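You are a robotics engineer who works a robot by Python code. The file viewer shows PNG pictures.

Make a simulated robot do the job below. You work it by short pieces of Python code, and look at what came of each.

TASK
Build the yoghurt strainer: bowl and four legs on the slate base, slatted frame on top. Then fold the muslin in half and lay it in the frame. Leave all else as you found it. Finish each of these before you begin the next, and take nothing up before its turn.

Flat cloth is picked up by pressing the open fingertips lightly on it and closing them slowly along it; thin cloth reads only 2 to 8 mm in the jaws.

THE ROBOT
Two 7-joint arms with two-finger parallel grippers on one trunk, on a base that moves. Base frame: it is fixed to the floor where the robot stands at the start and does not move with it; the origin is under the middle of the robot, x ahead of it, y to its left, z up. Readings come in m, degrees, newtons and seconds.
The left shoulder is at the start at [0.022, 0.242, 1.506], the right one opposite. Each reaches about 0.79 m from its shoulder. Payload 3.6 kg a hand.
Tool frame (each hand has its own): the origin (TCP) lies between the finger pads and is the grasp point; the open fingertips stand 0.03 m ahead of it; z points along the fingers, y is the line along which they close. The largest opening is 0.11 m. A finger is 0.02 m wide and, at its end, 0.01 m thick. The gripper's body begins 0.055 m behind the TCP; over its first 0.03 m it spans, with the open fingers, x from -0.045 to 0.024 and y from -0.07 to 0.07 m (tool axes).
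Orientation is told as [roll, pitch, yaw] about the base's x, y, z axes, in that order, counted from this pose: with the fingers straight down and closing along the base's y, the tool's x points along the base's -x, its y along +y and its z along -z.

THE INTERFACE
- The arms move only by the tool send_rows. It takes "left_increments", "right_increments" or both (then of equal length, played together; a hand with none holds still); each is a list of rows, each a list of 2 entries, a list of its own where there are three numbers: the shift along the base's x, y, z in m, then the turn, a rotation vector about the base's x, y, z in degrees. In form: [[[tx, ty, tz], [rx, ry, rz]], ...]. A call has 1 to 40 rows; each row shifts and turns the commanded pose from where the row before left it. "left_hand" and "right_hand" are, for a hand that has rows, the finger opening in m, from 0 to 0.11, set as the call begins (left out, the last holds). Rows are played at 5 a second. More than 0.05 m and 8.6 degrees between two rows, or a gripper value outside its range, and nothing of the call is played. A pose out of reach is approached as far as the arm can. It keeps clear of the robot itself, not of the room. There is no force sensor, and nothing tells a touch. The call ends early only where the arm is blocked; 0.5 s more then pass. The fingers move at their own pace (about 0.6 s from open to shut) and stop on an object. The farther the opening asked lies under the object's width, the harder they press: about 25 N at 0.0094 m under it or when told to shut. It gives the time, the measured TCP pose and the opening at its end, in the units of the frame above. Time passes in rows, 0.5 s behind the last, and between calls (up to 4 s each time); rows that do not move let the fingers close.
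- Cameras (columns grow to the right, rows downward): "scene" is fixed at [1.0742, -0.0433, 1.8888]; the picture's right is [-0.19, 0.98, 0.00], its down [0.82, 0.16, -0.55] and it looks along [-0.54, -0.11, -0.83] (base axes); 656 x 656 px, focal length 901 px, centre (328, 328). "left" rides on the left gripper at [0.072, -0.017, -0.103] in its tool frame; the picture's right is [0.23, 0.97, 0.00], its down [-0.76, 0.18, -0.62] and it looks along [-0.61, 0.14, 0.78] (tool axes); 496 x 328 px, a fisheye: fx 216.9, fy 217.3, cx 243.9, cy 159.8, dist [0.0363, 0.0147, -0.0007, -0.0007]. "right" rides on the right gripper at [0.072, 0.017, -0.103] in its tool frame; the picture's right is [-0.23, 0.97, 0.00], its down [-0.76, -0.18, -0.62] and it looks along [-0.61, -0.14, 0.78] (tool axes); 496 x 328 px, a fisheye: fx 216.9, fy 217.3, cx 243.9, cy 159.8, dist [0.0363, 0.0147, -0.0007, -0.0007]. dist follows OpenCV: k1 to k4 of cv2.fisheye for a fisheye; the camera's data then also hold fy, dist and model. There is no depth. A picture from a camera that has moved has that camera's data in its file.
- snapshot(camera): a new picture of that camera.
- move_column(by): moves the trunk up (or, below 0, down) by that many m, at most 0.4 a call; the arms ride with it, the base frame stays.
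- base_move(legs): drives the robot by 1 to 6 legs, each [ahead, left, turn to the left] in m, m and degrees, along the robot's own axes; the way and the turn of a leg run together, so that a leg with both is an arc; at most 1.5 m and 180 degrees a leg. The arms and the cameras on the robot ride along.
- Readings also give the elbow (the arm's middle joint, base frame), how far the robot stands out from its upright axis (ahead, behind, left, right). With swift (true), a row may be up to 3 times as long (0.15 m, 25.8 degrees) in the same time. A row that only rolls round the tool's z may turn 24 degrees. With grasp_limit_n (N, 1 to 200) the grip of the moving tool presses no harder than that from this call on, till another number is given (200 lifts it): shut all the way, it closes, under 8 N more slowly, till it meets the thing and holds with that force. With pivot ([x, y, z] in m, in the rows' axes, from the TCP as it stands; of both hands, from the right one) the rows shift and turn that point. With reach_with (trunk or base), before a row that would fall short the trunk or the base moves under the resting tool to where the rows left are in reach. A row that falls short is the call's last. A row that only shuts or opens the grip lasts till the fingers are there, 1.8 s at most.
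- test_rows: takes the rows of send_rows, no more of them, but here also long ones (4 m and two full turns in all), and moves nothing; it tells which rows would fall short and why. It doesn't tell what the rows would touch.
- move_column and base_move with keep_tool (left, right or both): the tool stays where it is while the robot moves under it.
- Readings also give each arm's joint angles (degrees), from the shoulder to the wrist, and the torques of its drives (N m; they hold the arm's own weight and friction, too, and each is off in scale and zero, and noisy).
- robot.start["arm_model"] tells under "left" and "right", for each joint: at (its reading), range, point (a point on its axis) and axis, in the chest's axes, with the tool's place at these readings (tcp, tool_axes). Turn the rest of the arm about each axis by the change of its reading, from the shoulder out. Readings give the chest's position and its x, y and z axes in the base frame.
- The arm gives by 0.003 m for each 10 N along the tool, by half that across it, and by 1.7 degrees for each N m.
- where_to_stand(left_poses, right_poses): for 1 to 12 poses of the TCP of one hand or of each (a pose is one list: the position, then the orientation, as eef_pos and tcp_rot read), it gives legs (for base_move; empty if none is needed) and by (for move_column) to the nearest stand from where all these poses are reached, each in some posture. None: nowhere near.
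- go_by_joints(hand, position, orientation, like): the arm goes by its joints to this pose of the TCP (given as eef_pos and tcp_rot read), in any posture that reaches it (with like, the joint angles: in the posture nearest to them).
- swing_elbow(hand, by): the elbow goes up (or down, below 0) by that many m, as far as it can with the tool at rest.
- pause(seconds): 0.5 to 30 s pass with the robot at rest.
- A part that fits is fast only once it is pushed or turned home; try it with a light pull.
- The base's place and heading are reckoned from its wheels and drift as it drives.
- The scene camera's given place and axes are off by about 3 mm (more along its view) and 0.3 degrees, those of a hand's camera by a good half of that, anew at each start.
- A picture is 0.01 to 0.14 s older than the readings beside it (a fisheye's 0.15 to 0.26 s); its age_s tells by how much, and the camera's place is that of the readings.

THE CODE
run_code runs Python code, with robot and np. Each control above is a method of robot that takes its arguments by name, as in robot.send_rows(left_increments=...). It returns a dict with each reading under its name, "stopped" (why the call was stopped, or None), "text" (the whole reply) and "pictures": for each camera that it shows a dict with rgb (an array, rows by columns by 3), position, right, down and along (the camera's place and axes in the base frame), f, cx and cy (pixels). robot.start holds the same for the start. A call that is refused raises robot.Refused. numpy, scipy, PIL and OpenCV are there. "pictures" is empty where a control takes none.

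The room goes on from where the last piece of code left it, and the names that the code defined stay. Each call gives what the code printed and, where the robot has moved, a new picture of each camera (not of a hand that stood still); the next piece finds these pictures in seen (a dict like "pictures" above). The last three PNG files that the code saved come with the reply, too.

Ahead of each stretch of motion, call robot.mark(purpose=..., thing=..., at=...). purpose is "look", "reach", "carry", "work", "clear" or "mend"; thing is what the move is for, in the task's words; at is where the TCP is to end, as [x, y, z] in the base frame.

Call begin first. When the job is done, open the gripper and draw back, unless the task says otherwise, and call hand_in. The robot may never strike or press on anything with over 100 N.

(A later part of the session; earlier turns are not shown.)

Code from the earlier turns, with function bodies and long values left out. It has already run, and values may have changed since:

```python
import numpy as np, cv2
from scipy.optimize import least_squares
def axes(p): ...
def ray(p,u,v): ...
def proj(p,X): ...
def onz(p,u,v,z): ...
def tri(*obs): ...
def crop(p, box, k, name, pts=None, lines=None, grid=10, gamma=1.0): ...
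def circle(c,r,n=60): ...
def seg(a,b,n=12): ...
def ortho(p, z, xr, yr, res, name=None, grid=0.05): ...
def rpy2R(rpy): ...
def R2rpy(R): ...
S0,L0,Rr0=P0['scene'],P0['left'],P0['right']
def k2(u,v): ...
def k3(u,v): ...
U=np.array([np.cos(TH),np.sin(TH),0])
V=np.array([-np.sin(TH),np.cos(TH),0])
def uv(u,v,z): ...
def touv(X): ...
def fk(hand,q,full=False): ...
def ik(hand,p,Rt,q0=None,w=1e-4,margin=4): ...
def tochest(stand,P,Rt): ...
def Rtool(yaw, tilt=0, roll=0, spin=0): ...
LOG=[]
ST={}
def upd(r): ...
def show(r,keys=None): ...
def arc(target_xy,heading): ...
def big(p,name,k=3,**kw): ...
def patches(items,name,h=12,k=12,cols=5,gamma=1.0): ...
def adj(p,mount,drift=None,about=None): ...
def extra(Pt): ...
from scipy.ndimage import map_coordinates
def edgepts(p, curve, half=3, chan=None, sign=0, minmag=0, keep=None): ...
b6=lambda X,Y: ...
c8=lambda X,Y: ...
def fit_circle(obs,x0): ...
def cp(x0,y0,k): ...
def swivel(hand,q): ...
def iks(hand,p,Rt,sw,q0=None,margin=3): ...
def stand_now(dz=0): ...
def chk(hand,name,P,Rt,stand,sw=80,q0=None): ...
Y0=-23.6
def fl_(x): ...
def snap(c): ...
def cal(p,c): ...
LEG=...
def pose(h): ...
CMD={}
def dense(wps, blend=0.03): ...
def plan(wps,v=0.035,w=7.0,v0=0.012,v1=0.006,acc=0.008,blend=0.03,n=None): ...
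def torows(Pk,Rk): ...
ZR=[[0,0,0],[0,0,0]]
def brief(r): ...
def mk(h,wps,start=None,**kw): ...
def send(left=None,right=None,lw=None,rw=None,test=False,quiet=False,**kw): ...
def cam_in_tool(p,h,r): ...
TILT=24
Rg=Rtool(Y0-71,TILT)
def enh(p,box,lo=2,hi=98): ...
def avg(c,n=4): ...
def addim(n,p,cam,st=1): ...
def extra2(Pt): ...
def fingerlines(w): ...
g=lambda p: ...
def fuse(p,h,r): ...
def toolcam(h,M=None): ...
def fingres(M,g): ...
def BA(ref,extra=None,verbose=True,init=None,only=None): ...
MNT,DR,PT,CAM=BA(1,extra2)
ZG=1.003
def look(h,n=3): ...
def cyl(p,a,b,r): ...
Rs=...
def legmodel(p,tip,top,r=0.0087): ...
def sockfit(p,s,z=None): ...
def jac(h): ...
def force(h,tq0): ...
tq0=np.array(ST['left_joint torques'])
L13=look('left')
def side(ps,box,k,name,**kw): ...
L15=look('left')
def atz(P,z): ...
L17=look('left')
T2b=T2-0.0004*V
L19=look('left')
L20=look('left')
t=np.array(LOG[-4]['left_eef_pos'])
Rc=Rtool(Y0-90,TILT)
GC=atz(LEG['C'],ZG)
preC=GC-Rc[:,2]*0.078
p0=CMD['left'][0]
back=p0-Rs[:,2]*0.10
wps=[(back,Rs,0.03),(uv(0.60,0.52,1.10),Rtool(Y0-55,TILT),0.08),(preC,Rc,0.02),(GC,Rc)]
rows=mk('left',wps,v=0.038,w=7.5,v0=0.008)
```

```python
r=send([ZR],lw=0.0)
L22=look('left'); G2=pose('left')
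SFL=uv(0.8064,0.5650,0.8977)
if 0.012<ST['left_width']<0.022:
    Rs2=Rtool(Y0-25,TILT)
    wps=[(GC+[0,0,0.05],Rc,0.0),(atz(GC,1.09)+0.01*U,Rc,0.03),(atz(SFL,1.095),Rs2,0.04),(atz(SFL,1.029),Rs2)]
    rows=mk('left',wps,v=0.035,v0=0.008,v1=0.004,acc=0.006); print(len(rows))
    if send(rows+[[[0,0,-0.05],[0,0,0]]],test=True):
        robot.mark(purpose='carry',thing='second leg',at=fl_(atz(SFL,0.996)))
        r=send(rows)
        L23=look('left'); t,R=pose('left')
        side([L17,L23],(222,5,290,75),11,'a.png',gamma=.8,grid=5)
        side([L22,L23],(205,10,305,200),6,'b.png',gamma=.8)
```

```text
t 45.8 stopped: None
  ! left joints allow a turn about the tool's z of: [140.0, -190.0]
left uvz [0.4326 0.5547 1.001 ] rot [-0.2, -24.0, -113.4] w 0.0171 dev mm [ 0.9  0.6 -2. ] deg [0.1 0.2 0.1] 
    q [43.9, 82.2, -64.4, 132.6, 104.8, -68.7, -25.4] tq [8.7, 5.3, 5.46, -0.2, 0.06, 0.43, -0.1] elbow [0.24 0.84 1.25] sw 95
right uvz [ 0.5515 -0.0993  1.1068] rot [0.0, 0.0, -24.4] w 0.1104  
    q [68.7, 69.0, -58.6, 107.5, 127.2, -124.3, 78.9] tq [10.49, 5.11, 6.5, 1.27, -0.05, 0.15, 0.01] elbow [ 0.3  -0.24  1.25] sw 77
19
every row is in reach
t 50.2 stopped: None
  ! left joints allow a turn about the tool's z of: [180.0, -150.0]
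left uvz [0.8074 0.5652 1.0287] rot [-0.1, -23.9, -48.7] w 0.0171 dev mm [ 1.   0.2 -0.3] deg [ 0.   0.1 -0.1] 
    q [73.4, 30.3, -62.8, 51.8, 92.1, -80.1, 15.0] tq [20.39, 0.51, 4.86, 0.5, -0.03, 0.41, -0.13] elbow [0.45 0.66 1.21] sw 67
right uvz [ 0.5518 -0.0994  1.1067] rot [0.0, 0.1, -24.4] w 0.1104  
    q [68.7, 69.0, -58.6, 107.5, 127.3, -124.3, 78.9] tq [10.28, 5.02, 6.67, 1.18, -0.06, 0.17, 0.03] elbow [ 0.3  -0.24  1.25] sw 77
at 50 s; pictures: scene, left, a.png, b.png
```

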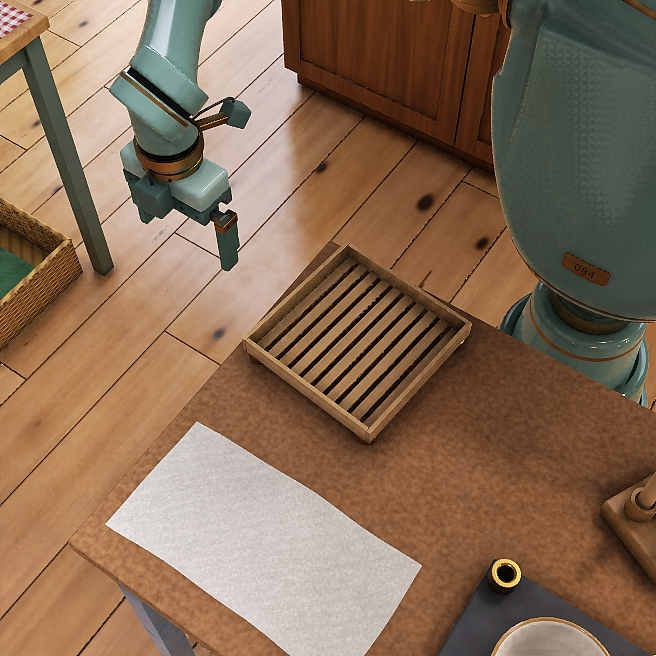

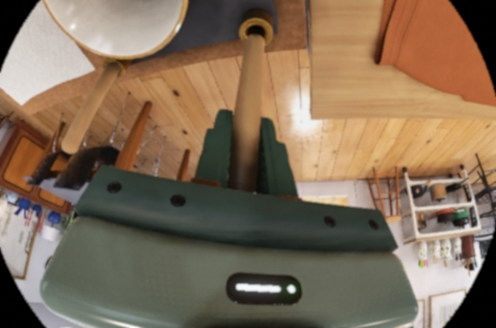

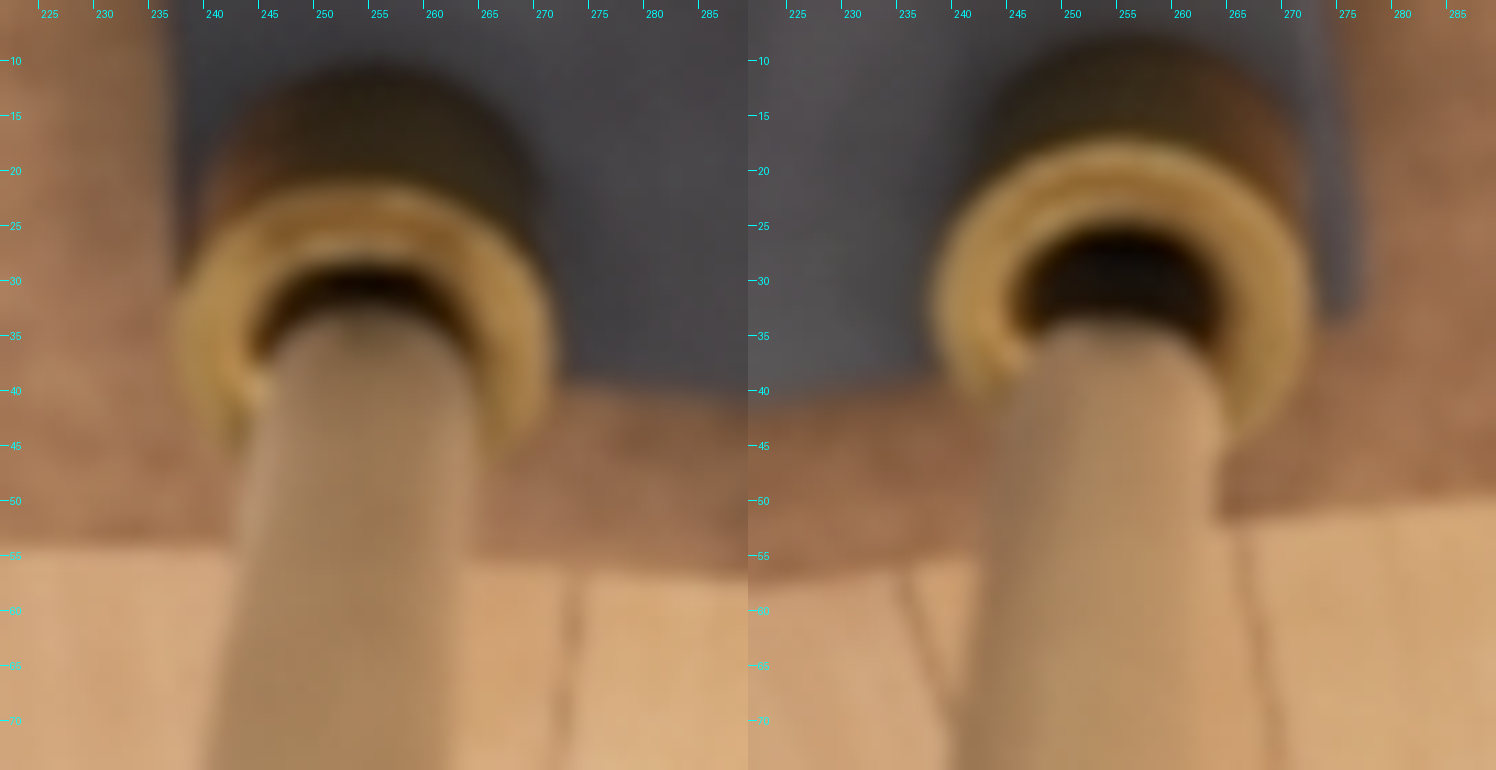

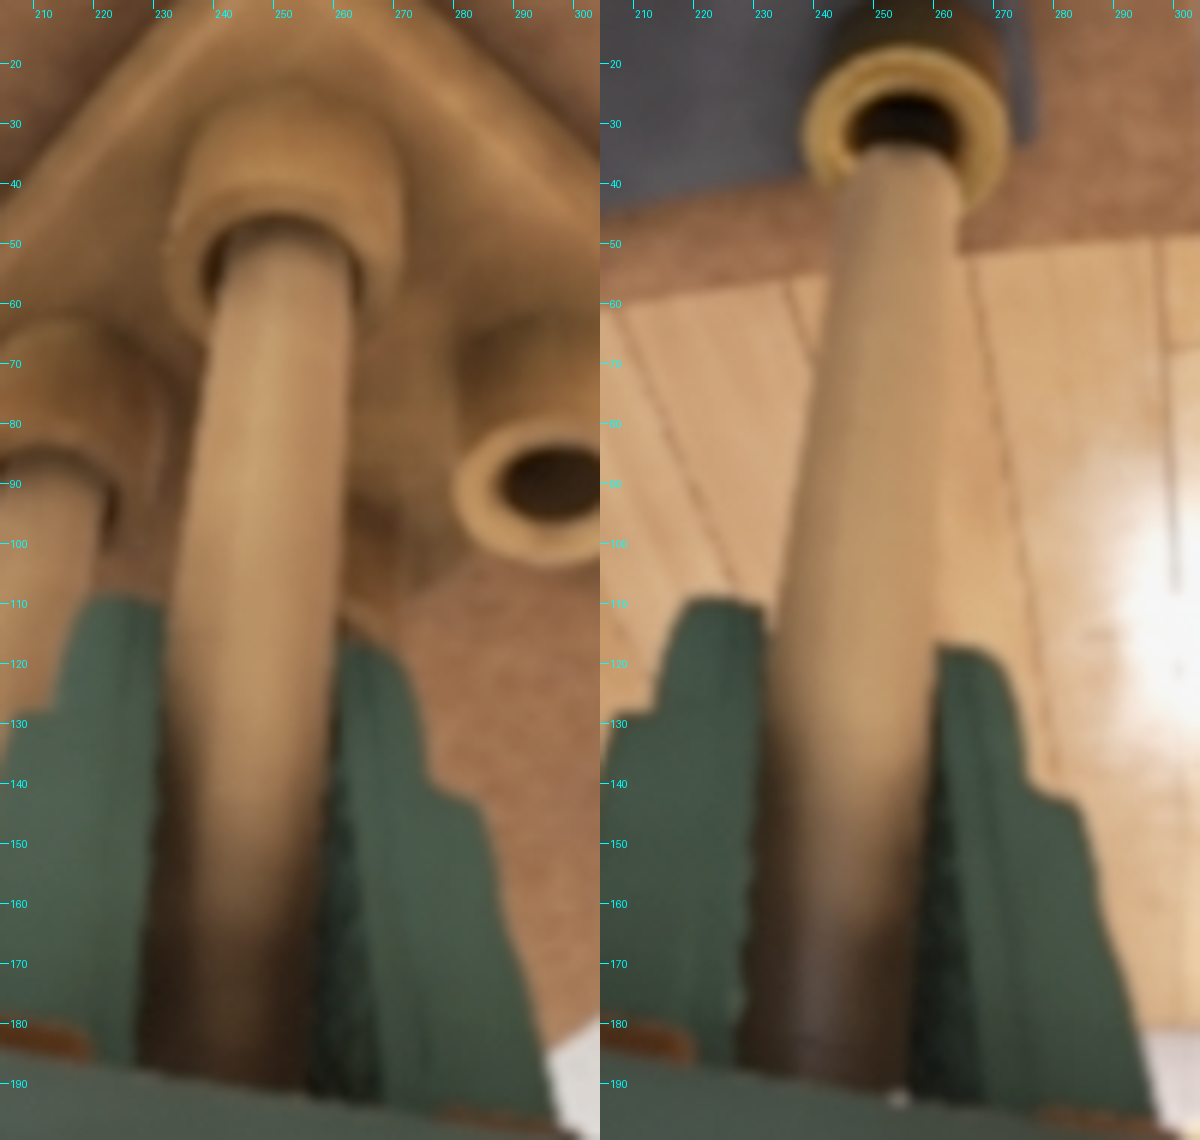

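```python
def fwd(R): f=R[:,2].copy(); f[2]=0; return f/np.linalg.norm(f)
tq0=np.array(ST['left_joint torques'])
T5=SFL-0.0027*fwd(Rs2)
rows=mk('left',[(atz(T5,1.0235),Rs2,0.002),(atz(T5,0.986),Rs2)],v=0.007,v0=0.003,v1=0.003,acc=0.001); print(len(rows))
robot.mark(purpose='work',thing='second leg',at=fl_(atz(T5,0.986)))
r=send(rows); print('F',force('left',tq0))
L24=look('left')
side([L13,L24],(205,10,305,200),6,'a.png',gamma=.8)
```

```text
9
t 52.3 stopped: None
  ! left joints allow a turn about the tool's z of: [180.0, -160.0]
left uvz [0.8042 0.5661 0.9918] rot [-0.1, -24.4, -48.6] w 0.0171 dev mm [ 0.3 -0.   5.8] deg [-0.4 -0.2 -0. ] 
    q [69.9, 29.1, -62.4, 49.0, 89.5, -74.6, 10.9] tq [10.93, 0.13, 0.19, -1.62, -0.43, -0.59, -0.17] elbow [0.45 0.65 1.19] sw 67
right uvz [ 0.5504 -0.1006  1.1061] rot [0.0, 0.0, -24.4] w 0.1104  
    q [68.7, 69.0, -58.6, 107.5, 127.2, -124.3, 78.9] tq [10.23, 4.62, 6.44, 1.11, -0.06, 0.13, 0.02] elbow [ 0.3  -0.24  1.25] sw 77
F [  1.1   0.1 -16. ]
at 52 s; pictures: scene, left, a.png
```

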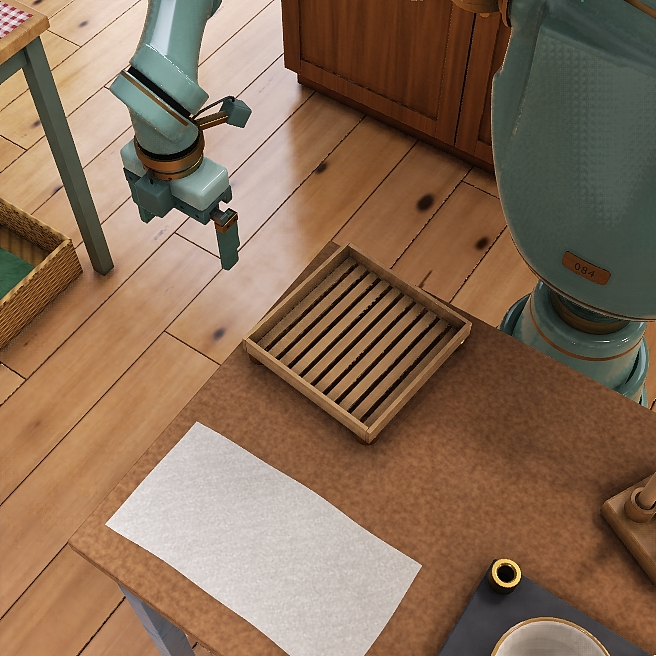

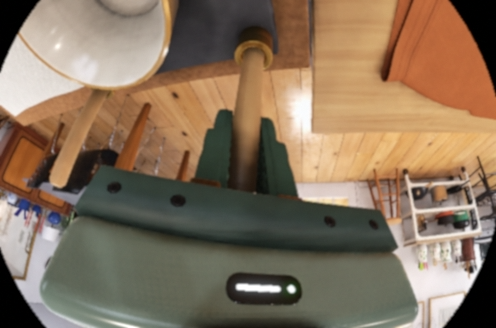

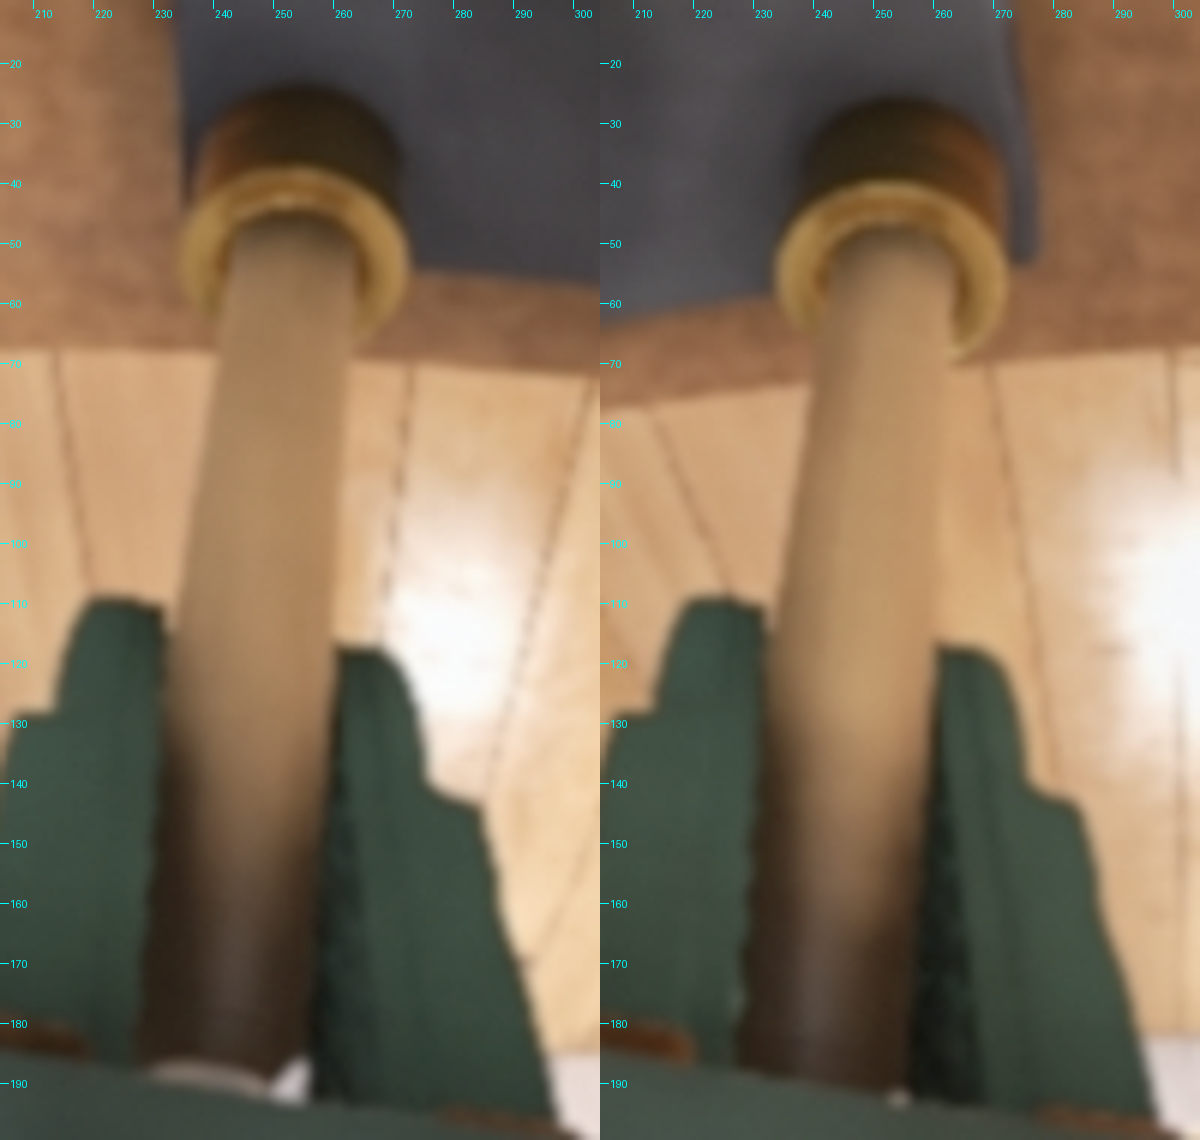

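```python
robot.mark(purpose='work',thing='second leg',at=fl_(atz(T5,0.9965)))
r=send(mk('left',[(atz(T5,0.9965),Rs2)],v=0.005,v0=0.005,v1=0.003,acc=0.003)); print('F',force('left',tq0))
L25=look('left')
side([L24,L25],(205,10,305,200),6,'a.png',gamma=.8)
```

```text
t 53.4 stopped: None
  ! left joints allow a turn about the tool's z of: [180.0, -160.0]
left uvz [0.8054 0.5664 0.9954] rot [-0.2, -24.0, -48.6] w 0.0171 dev mm [ 1.4  0.3 -1.1] deg [-0.1  0.1 -0.1] 
    q [70.2, 29.3, -62.2, 49.4, 89.8, -75.6, 11.5] tq [20.36, 1.62, 4.59, 0.25, -0.39, 0.08, -0.11] elbow [0.45 0.65 1.19] sw 67
right uvz [ 0.5506 -0.1005  1.1066] rot [0.0, 0.0, -24.4] w 0.1104  
    q [68.8, 69.0, -58.6, 107.5, 127.3, -124.4, 79.0] tq [10.07, 5.52, 6.58, 1.21, -0.1, 0.23, 0.0] elbow [ 0.3  -0.24  1.25] sw 77
F [-1.1  1.8  0.4]
at 53 s; pictures: scene, a.png
```

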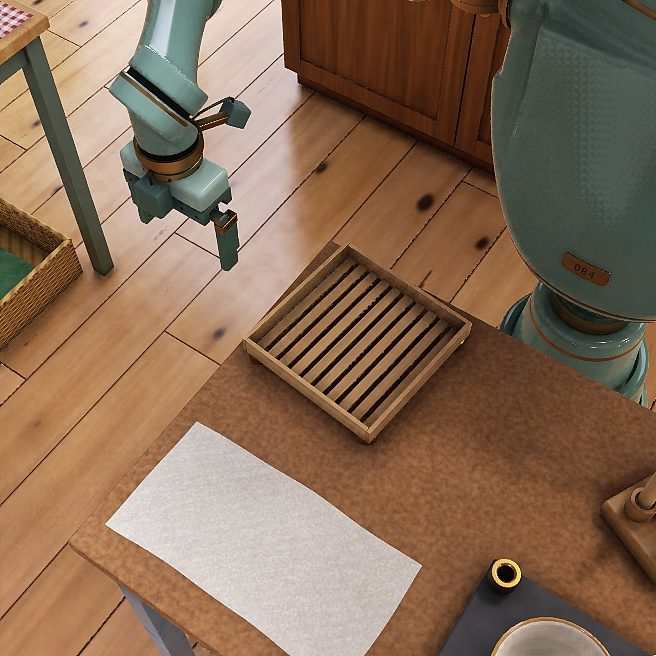

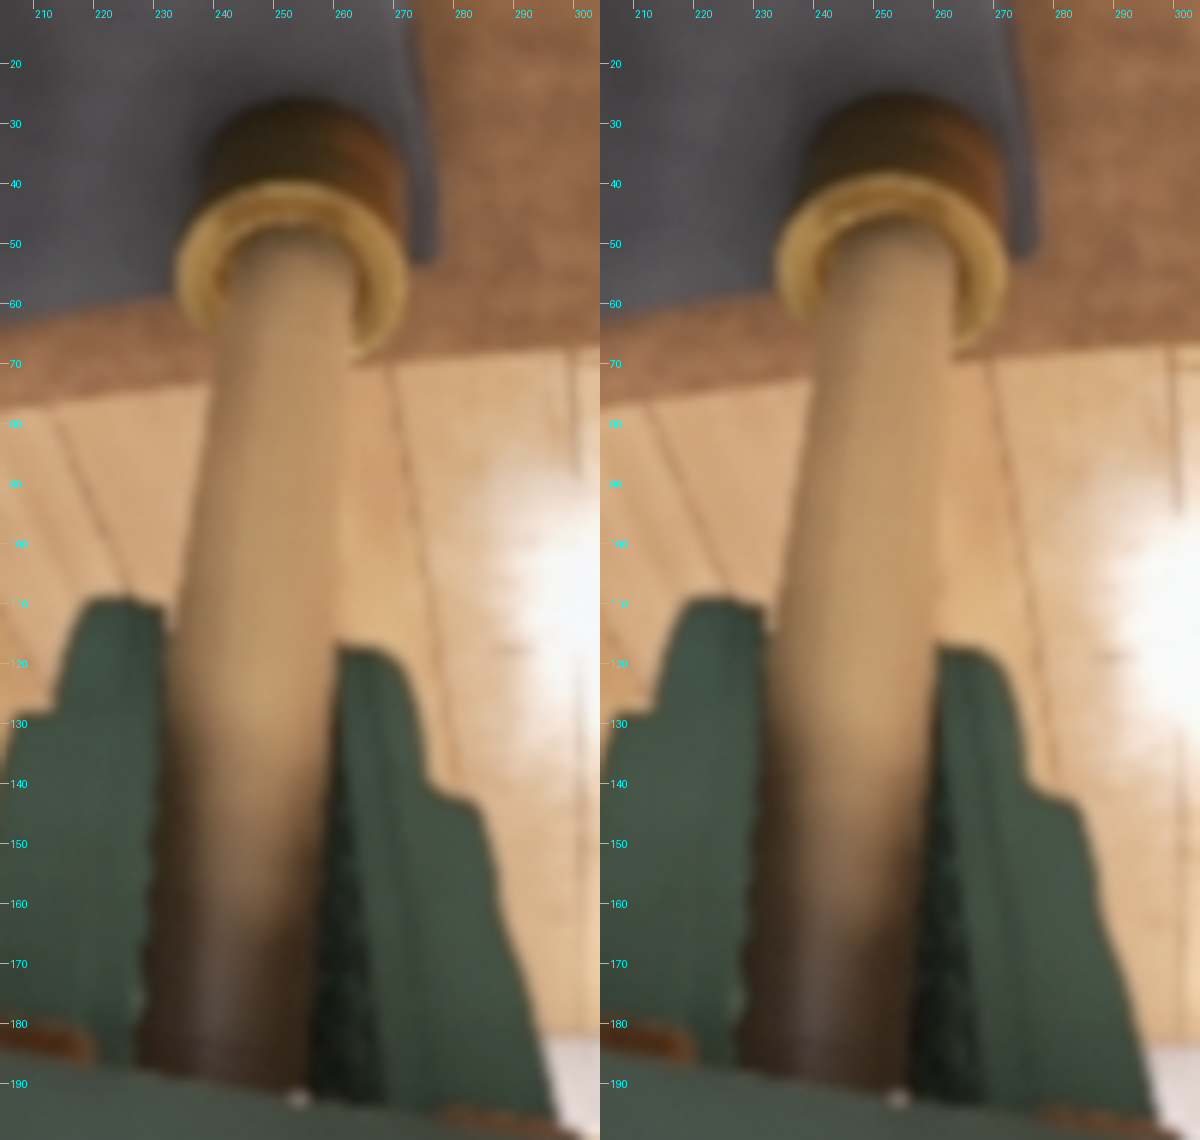

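```python
robot.mark(purpose='work',thing='second leg',at=fl_(atz(T5,0.990)))
r=send(mk('left',[(atz(T5,0.990),Rs2)],v=0.004,v0=0.004,v1=0.003,acc=0.003)); print('F',force('left',tq0))
GA=atz(LEG['A'],ZG); preA=GA-Rg[:,2]*0.078
back=CMD['left'][0]-Rs2[:,2]*0.08
robot.mark(purpose='clear',thing='second leg',at=fl_(back))
r=send([ZR],lw=0.036,quiet=True)
wps=[(back,Rs2,0.025),(uv(0.60,0.545,1.095),Rtool(Y0-52,TILT),0.08),(preA,Rg,0.02),(GA,Rg)]
rows=mk('left',wps,v=0.038,w=7.5,v0=0.008); print(len(rows))
if send(rows,test=True):
    robot.mark(purpose='reach',thing='third leg',at=fl_(GA))
    r=send(rows)
    L26=look('left'); p=L26
    big(p,'a.png',lines=cyl(p,PT['mA'],PT['tA'],0.0087)+cyl(p,PT['sFR'],atz(PT['sFR'],1.022),0.0087)+cyl(p,PT['sFL'],atz(PT['sFL'],1.022),0.0087))
```

```text
t 54.0 stopped: None
  ! left joints allow a turn about the tool's z of: [180.0, -160.0]
left uvz [0.806  0.5673 0.9919] rot [-0.2, -24.2, -48.7] w 0.0171 dev mm [2.  1.2 1.9] deg [-0.3  0.  -0.2] 
    q [69.9, 28.9, -62.1, 48.6, 89.6, -74.9, 10.7] tq [15.78, 1.84, 2.32, -0.31, -0.48, -0.06, -0.11] elbow [0.45 0.66 1.19] sw 67
right uvz [ 0.549  -0.1     1.1065] rot [0.0, 0.0, -24.4] w 0.1104  
    q [68.7, 69.0, -58.6, 107.5, 127.2, -124.3, 78.9] tq [9.88, 4.51, 6.59, 1.01, -0.11, 0.25, -0.03] elbow [ 0.3  -0.24  1.25] sw 77
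F [ 0.9  1.5 -7.7]
16
every row is in reach
t 59.0 stopped: None
  ! left joints allow a turn about the tool's z of: [190.0, -150.0]
left uvz [0.458  0.4729 1.0032] rot [-0.3, -24.1, -94.2] w 0.0359 dev mm [ 0.2 -0.4  0.2] deg [-0.1  0.3  0.3] 
    q [49.0, 66.3, -67.9, 136.5, 87.1, -76.3, 18.2] tq [10.21, 2.9, 5.09, 0.83, -0.05, 0.42, -0.09] elbow [0.3 0.8 1.2] sw 83
right uvz [ 0.5497 -0.1001  1.1072] rot [0.0, 0.0, -24.4] w 0.1104  
    q [68.8, 69.0, -58.6, 107.5, 127.4, -124.4, 79.0] tq [10.24, 5.03, 6.59, 1.3, -0.08, 0.15, 0.02] elbow [ 0.3  -0.24  1.25] sw 77
at 59 s; pictures: scene, left, a.png
```

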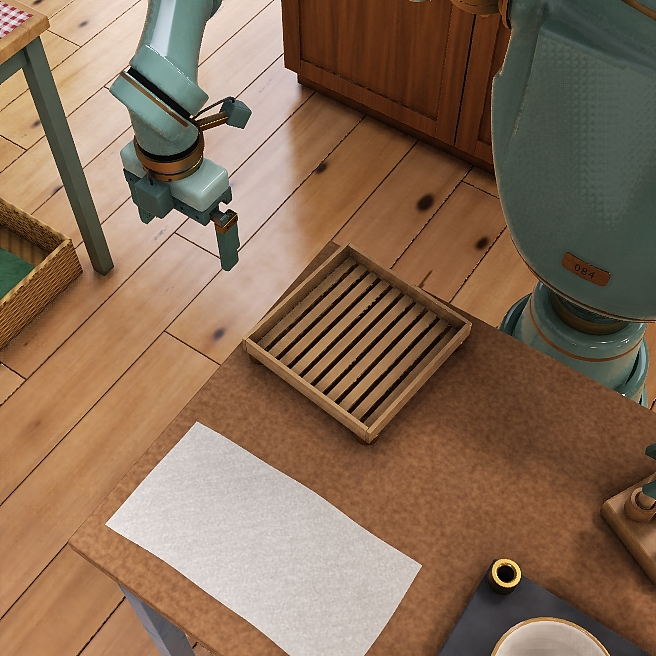

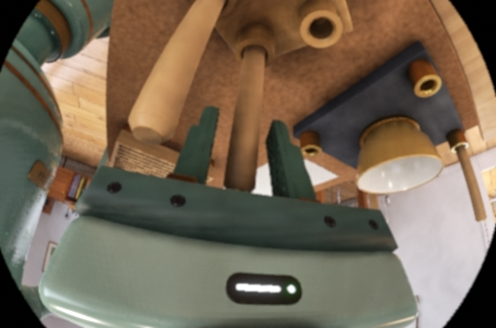

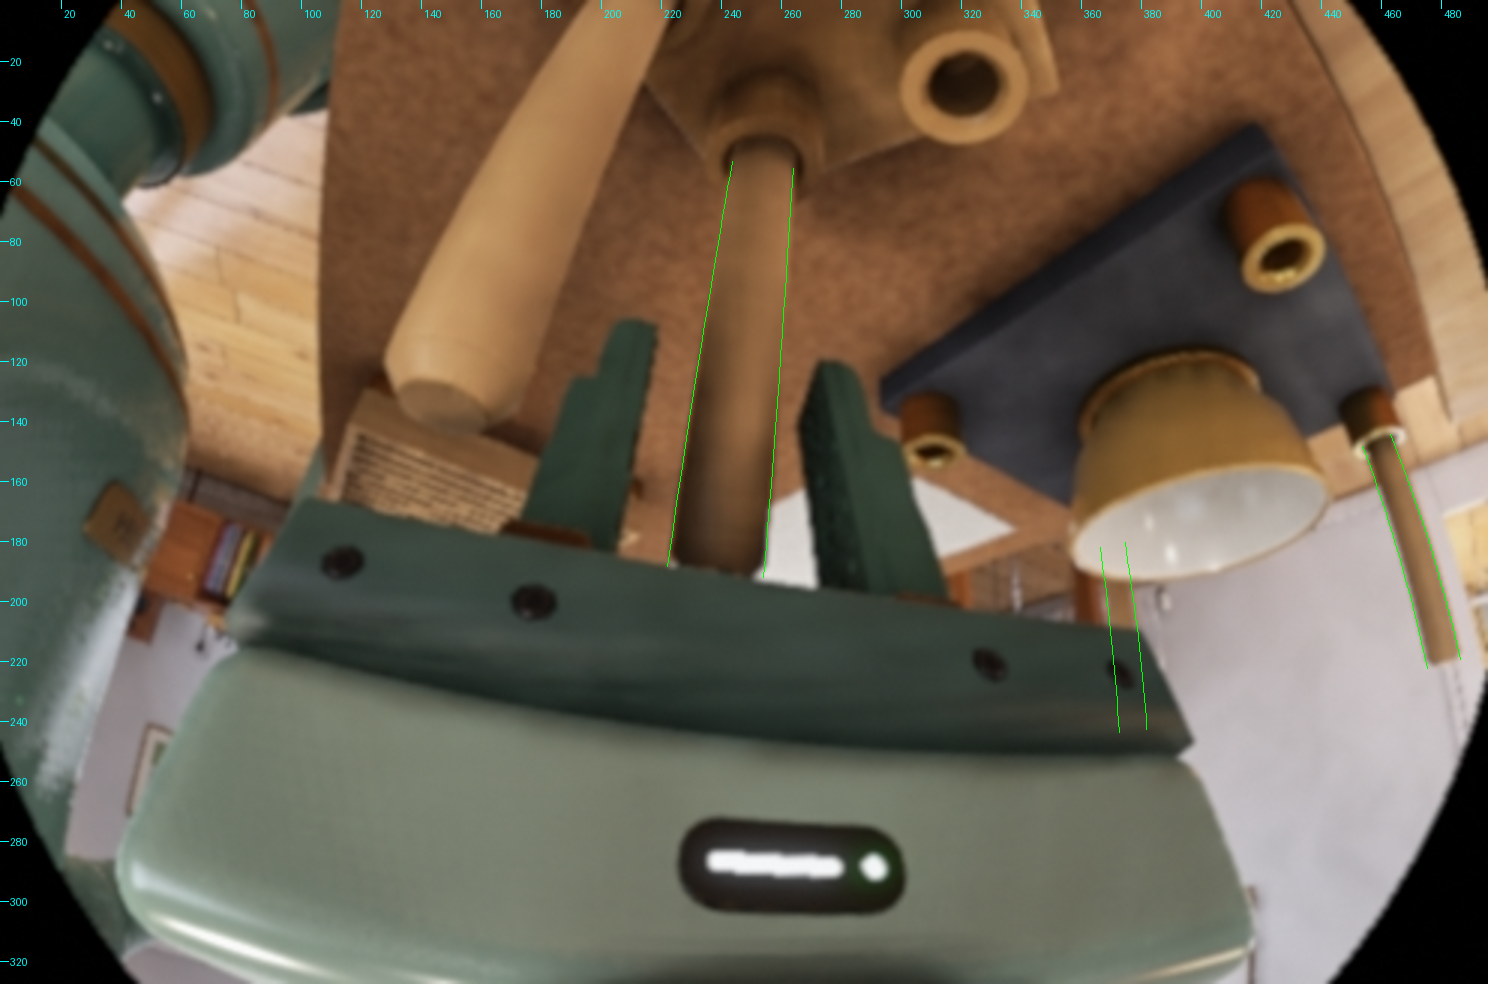

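```python
r=send([ZR],lw=0.0)
L27=look('left'); G3=pose('left')
SNR=uv(0.6217,0.3820,0.8977)
if 0.012<ST['left_width']<0.022:
    wps=[(GA+[0,0,0.042],Rg,0.0),(atz(GA,1.068)+0.005*U,Rg,0.02),(atz(SNR,1.066),Rg,0.028),(atz(SNR,1.029),Rg)]
    rows=mk('left',wps,v=0.032,v0=0.008,v1=0.004,acc=0.006); print(len(rows))
    if send(rows+[[[0,0,-0.05],[0,0,0]]],test=True):
        robot.mark(purpose='carry',thing='third leg',at=fl_(atz(SNR,0.995)))
        r=send(rows)
        L28=look('left'); t,R=pose('left')
        side([L23,L28],(222,5,290,75),11,'a.png',gamma=.8,grid=5)
        side([L27,L28],(205,10,305,200),6,'b.png',gamma=.8)
        R28=look('right'); crop(R28,(455,45,496,100),14,'c.png',grid=5)
```

```text
t 60.2 stopped: None
  ! left joints allow a turn about the tool's z of: [190.0, -150.0]
left uvz [0.4575 0.4728 1.0031] rot [0.4, -24.1, -94.6] w 0.0173 dev mm [-0.3 -0.6  0.1] deg [-0.1 -0.4  0.2] 
    q [48.8, 66.3, -67.9, 137.0, 86.2, -76.4, 18.7] tq [8.78, 3.96, 4.42, 1.05, -0.09, 0.43, -0.08] elbow [0.3 0.8 1.2] sw 83
right uvz [ 0.5498 -0.1     1.1072] rot [0.0, 0.0, -24.4] w 0.1104  
    q [68.8, 69.0, -58.6, 107.5, 127.4, -124.4, 79.0] tq [10.14, 4.94, 6.64, 1.13, -0.07, 0.17, 0.0] elbow [ 0.3  -0.24  1.25] sw 77
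13
every row is in reach
t 63.1 stopped: None
  ! left joints allow a turn about the tool's z of: [180.0, -160.0]
left uvz [0.6215 0.3835 1.0284] rot [0.3, -23.9, -94.6] w 0.0173 dev mm [-0.2  1.5 -0.6] deg [ 0.1 -0.3  0.1] 
    q [65.0, 36.0, -67.8, 100.5, 98.6, -88.6, 14.0] tq [16.29, -0.47, 6.64, 0.96, -0.14, 0.55, -0.07] elbow [0.43 0.69 1.18] sw 71
right uvz [ 0.5499 -0.1     1.1072] rot [0.0, 0.1, -24.4] w 0.1104  
    q [68.8, 69.0, -58.6, 107.5, 127.4, -124.4, 79.0] tq [10.34, 5.51, 6.53, 1.19, -0.05, 0.16, 0.02] elbow [ 0.3  -0.24  1.25] sw 77
at 63 s; pictures: scene, left, a.png, b.png, c.png
```

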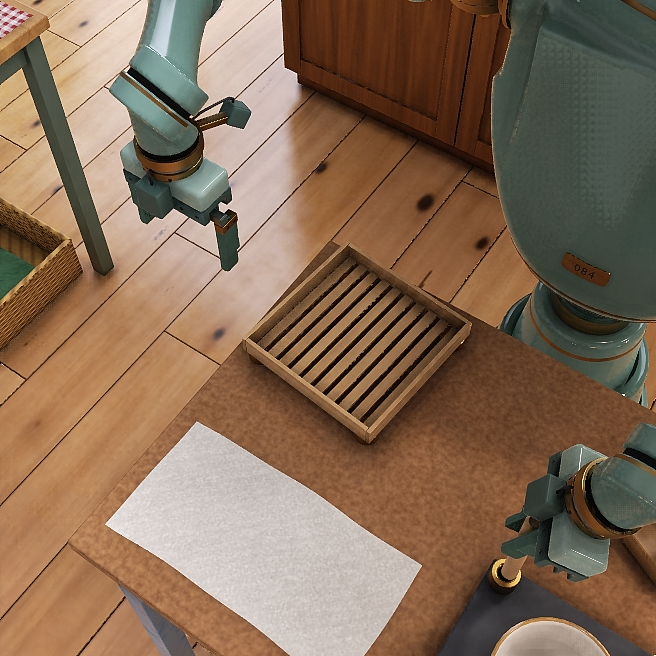

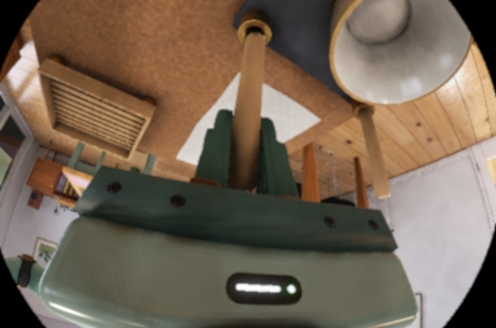

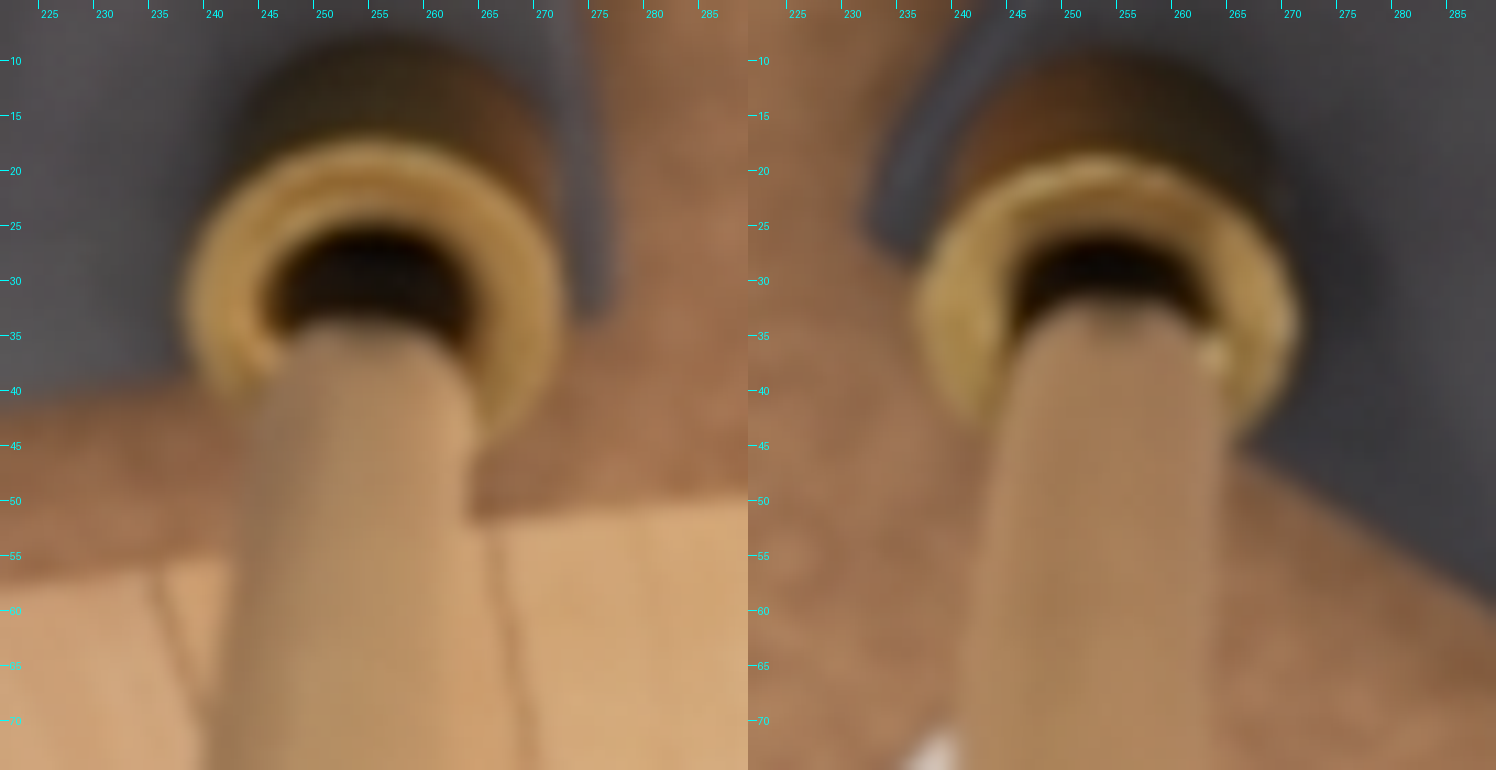

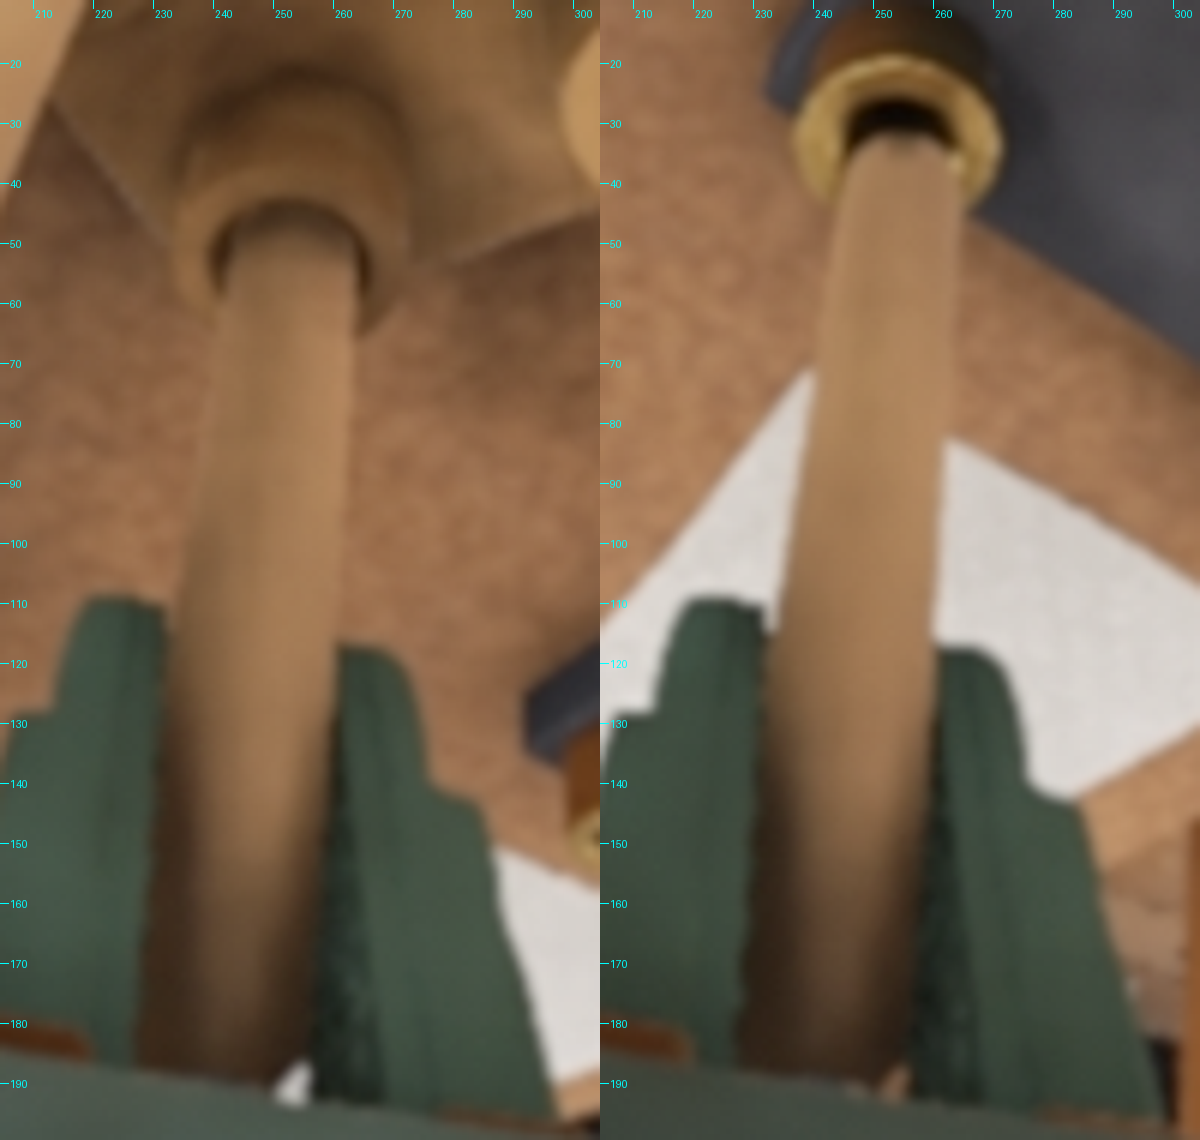

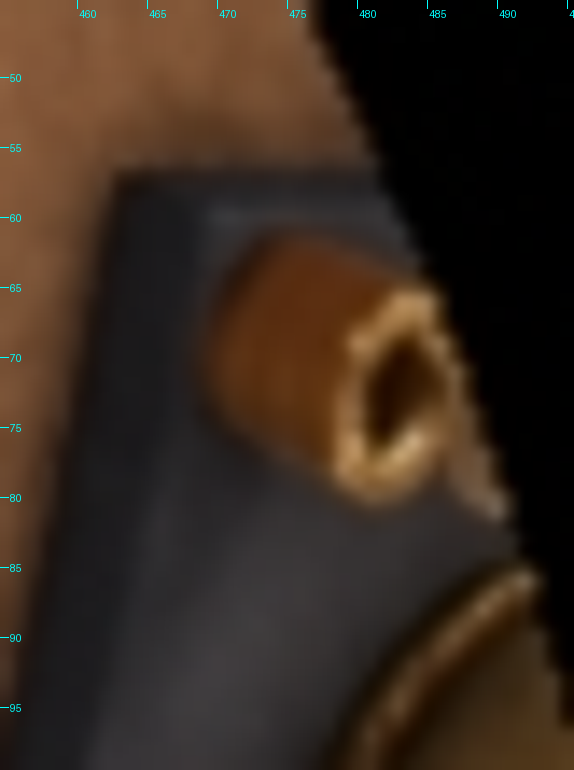

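```python
tq0=np.array(ST['left_joint torques'])
T6=SNR-0.0012*Rg[:,1]+0.0005*V
rows=mk('left',[(atz(T6,1.024),Rg,0.002),(atz(T6,0.990),Rg)],v=0.008,v0=0.004,v1=0.003,acc=0.0015); print(len(rows))
robot.mark(purpose='work',thing='third leg',at=fl_(atz(T6,0.990)))
r=send(rows); F=force('left',tq0); print('F',F)
L29=look('left'); side([L13,L29],(205,10,305,200),5,'b.png',gamma=.8)
if 0.991<ST['left_eef_pos'][2]<0.998 and r['stopped'] is None:
    RB=Rtool(Y0-108,TILT); GB=atz(LEG['B'],ZG); preB=GB-RB[:,2]*0.07
    back=CMD['left'][0]-Rg[:,2]*0.08
    wps=[(back,Rg,0.025),(uv(0.51,0.49,1.085),Rtool(Y0-92,TILT),0.06),(preB,RB,0.025),(GB,RB)]
    rows=mk('left',wps,v=0.035,w=7.5,v0=0.008); print(len(rows))
    if send(rows,test=True):
        robot.mark(purpose='clear',thing='third leg',at=fl_(back))
        r=send([ZR],lw=0.036,quiet=True)
        robot.mark(purpose='reach',thing='fourth leg',at=fl_(GB))
        r=send(rows)
        L30=look('left'); p=L30
        big(p,'a.png',lines=cyl(p,PT['mB'],PT['tB'],0.0087)+sum([cyl(p,PT[k],atz(PT[k],1.022),0.0087) for k in('sFR','sFL','sNR')],[]))
```

```text
7
t 64.8 stopped: None
  ! left joints allow a turn about the tool's z of: [180.0, -160.0]
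left uvz [0.6192 0.3821 0.9946] rot [0.3, -24.3, -94.6] w 0.0173 dev mm [-1.3 -0.   4.6] deg [-0.3 -0.2  0.1] 
    q [60.9, 35.2, -68.1, 98.2, 93.8, -84.4, 10.4] tq [11.14, 1.21, 1.53, -1.11, -0.53, -0.66, -0.08] elbow [0.42 0.68 1.16] sw 70
right uvz [ 0.5496 -0.1006  1.1072] rot [0.0, 0.0, -24.4] w 0.1104  
    q [68.8, 69.0, -58.6, 107.5, 127.3, -124.4, 79.0] tq [9.76, 4.63, 6.68, 1.09, -0.12, 0.28, -0.01] elbow [ 0.3  -0.24  1.25] sw 77
F [ -0.5   1.9 -12.4]
14
every row is in reach
t 68.9 stopped: None
  ! left joints allow a turn about the tool's z of: [150.0, -200.0]
left uvz [0.4049 0.5017 1.0021] rot [0.3, -24.1, -131.6] w 0.0364 dev mm [-0.   0.7 -0.9] deg [-0.3 -0.1  0.1] 
    q [45.4, 72.5, -65.1, 136.9, 105.6, -80.6, -25.7] tq [8.78, 4.99, 4.7, 1.02, 0.07, 0.44, -0.06] elbow [0.28 0.82 1.21] sw 87
right uvz [ 0.5501 -0.1002  1.1061] rot [0.0, 0.0, -24.4] w 0.1104  
    q [68.8, 69.0, -58.6, 107.5, 127.4, -124.4, 79.0] tq [9.98, 4.98, 6.67, 1.08, -0.07, 0.22, 0.01] elbow [ 0.3  -0.24  1.25] sw 77
at 69 s; pictures: scene, left, b.png, a.png
```

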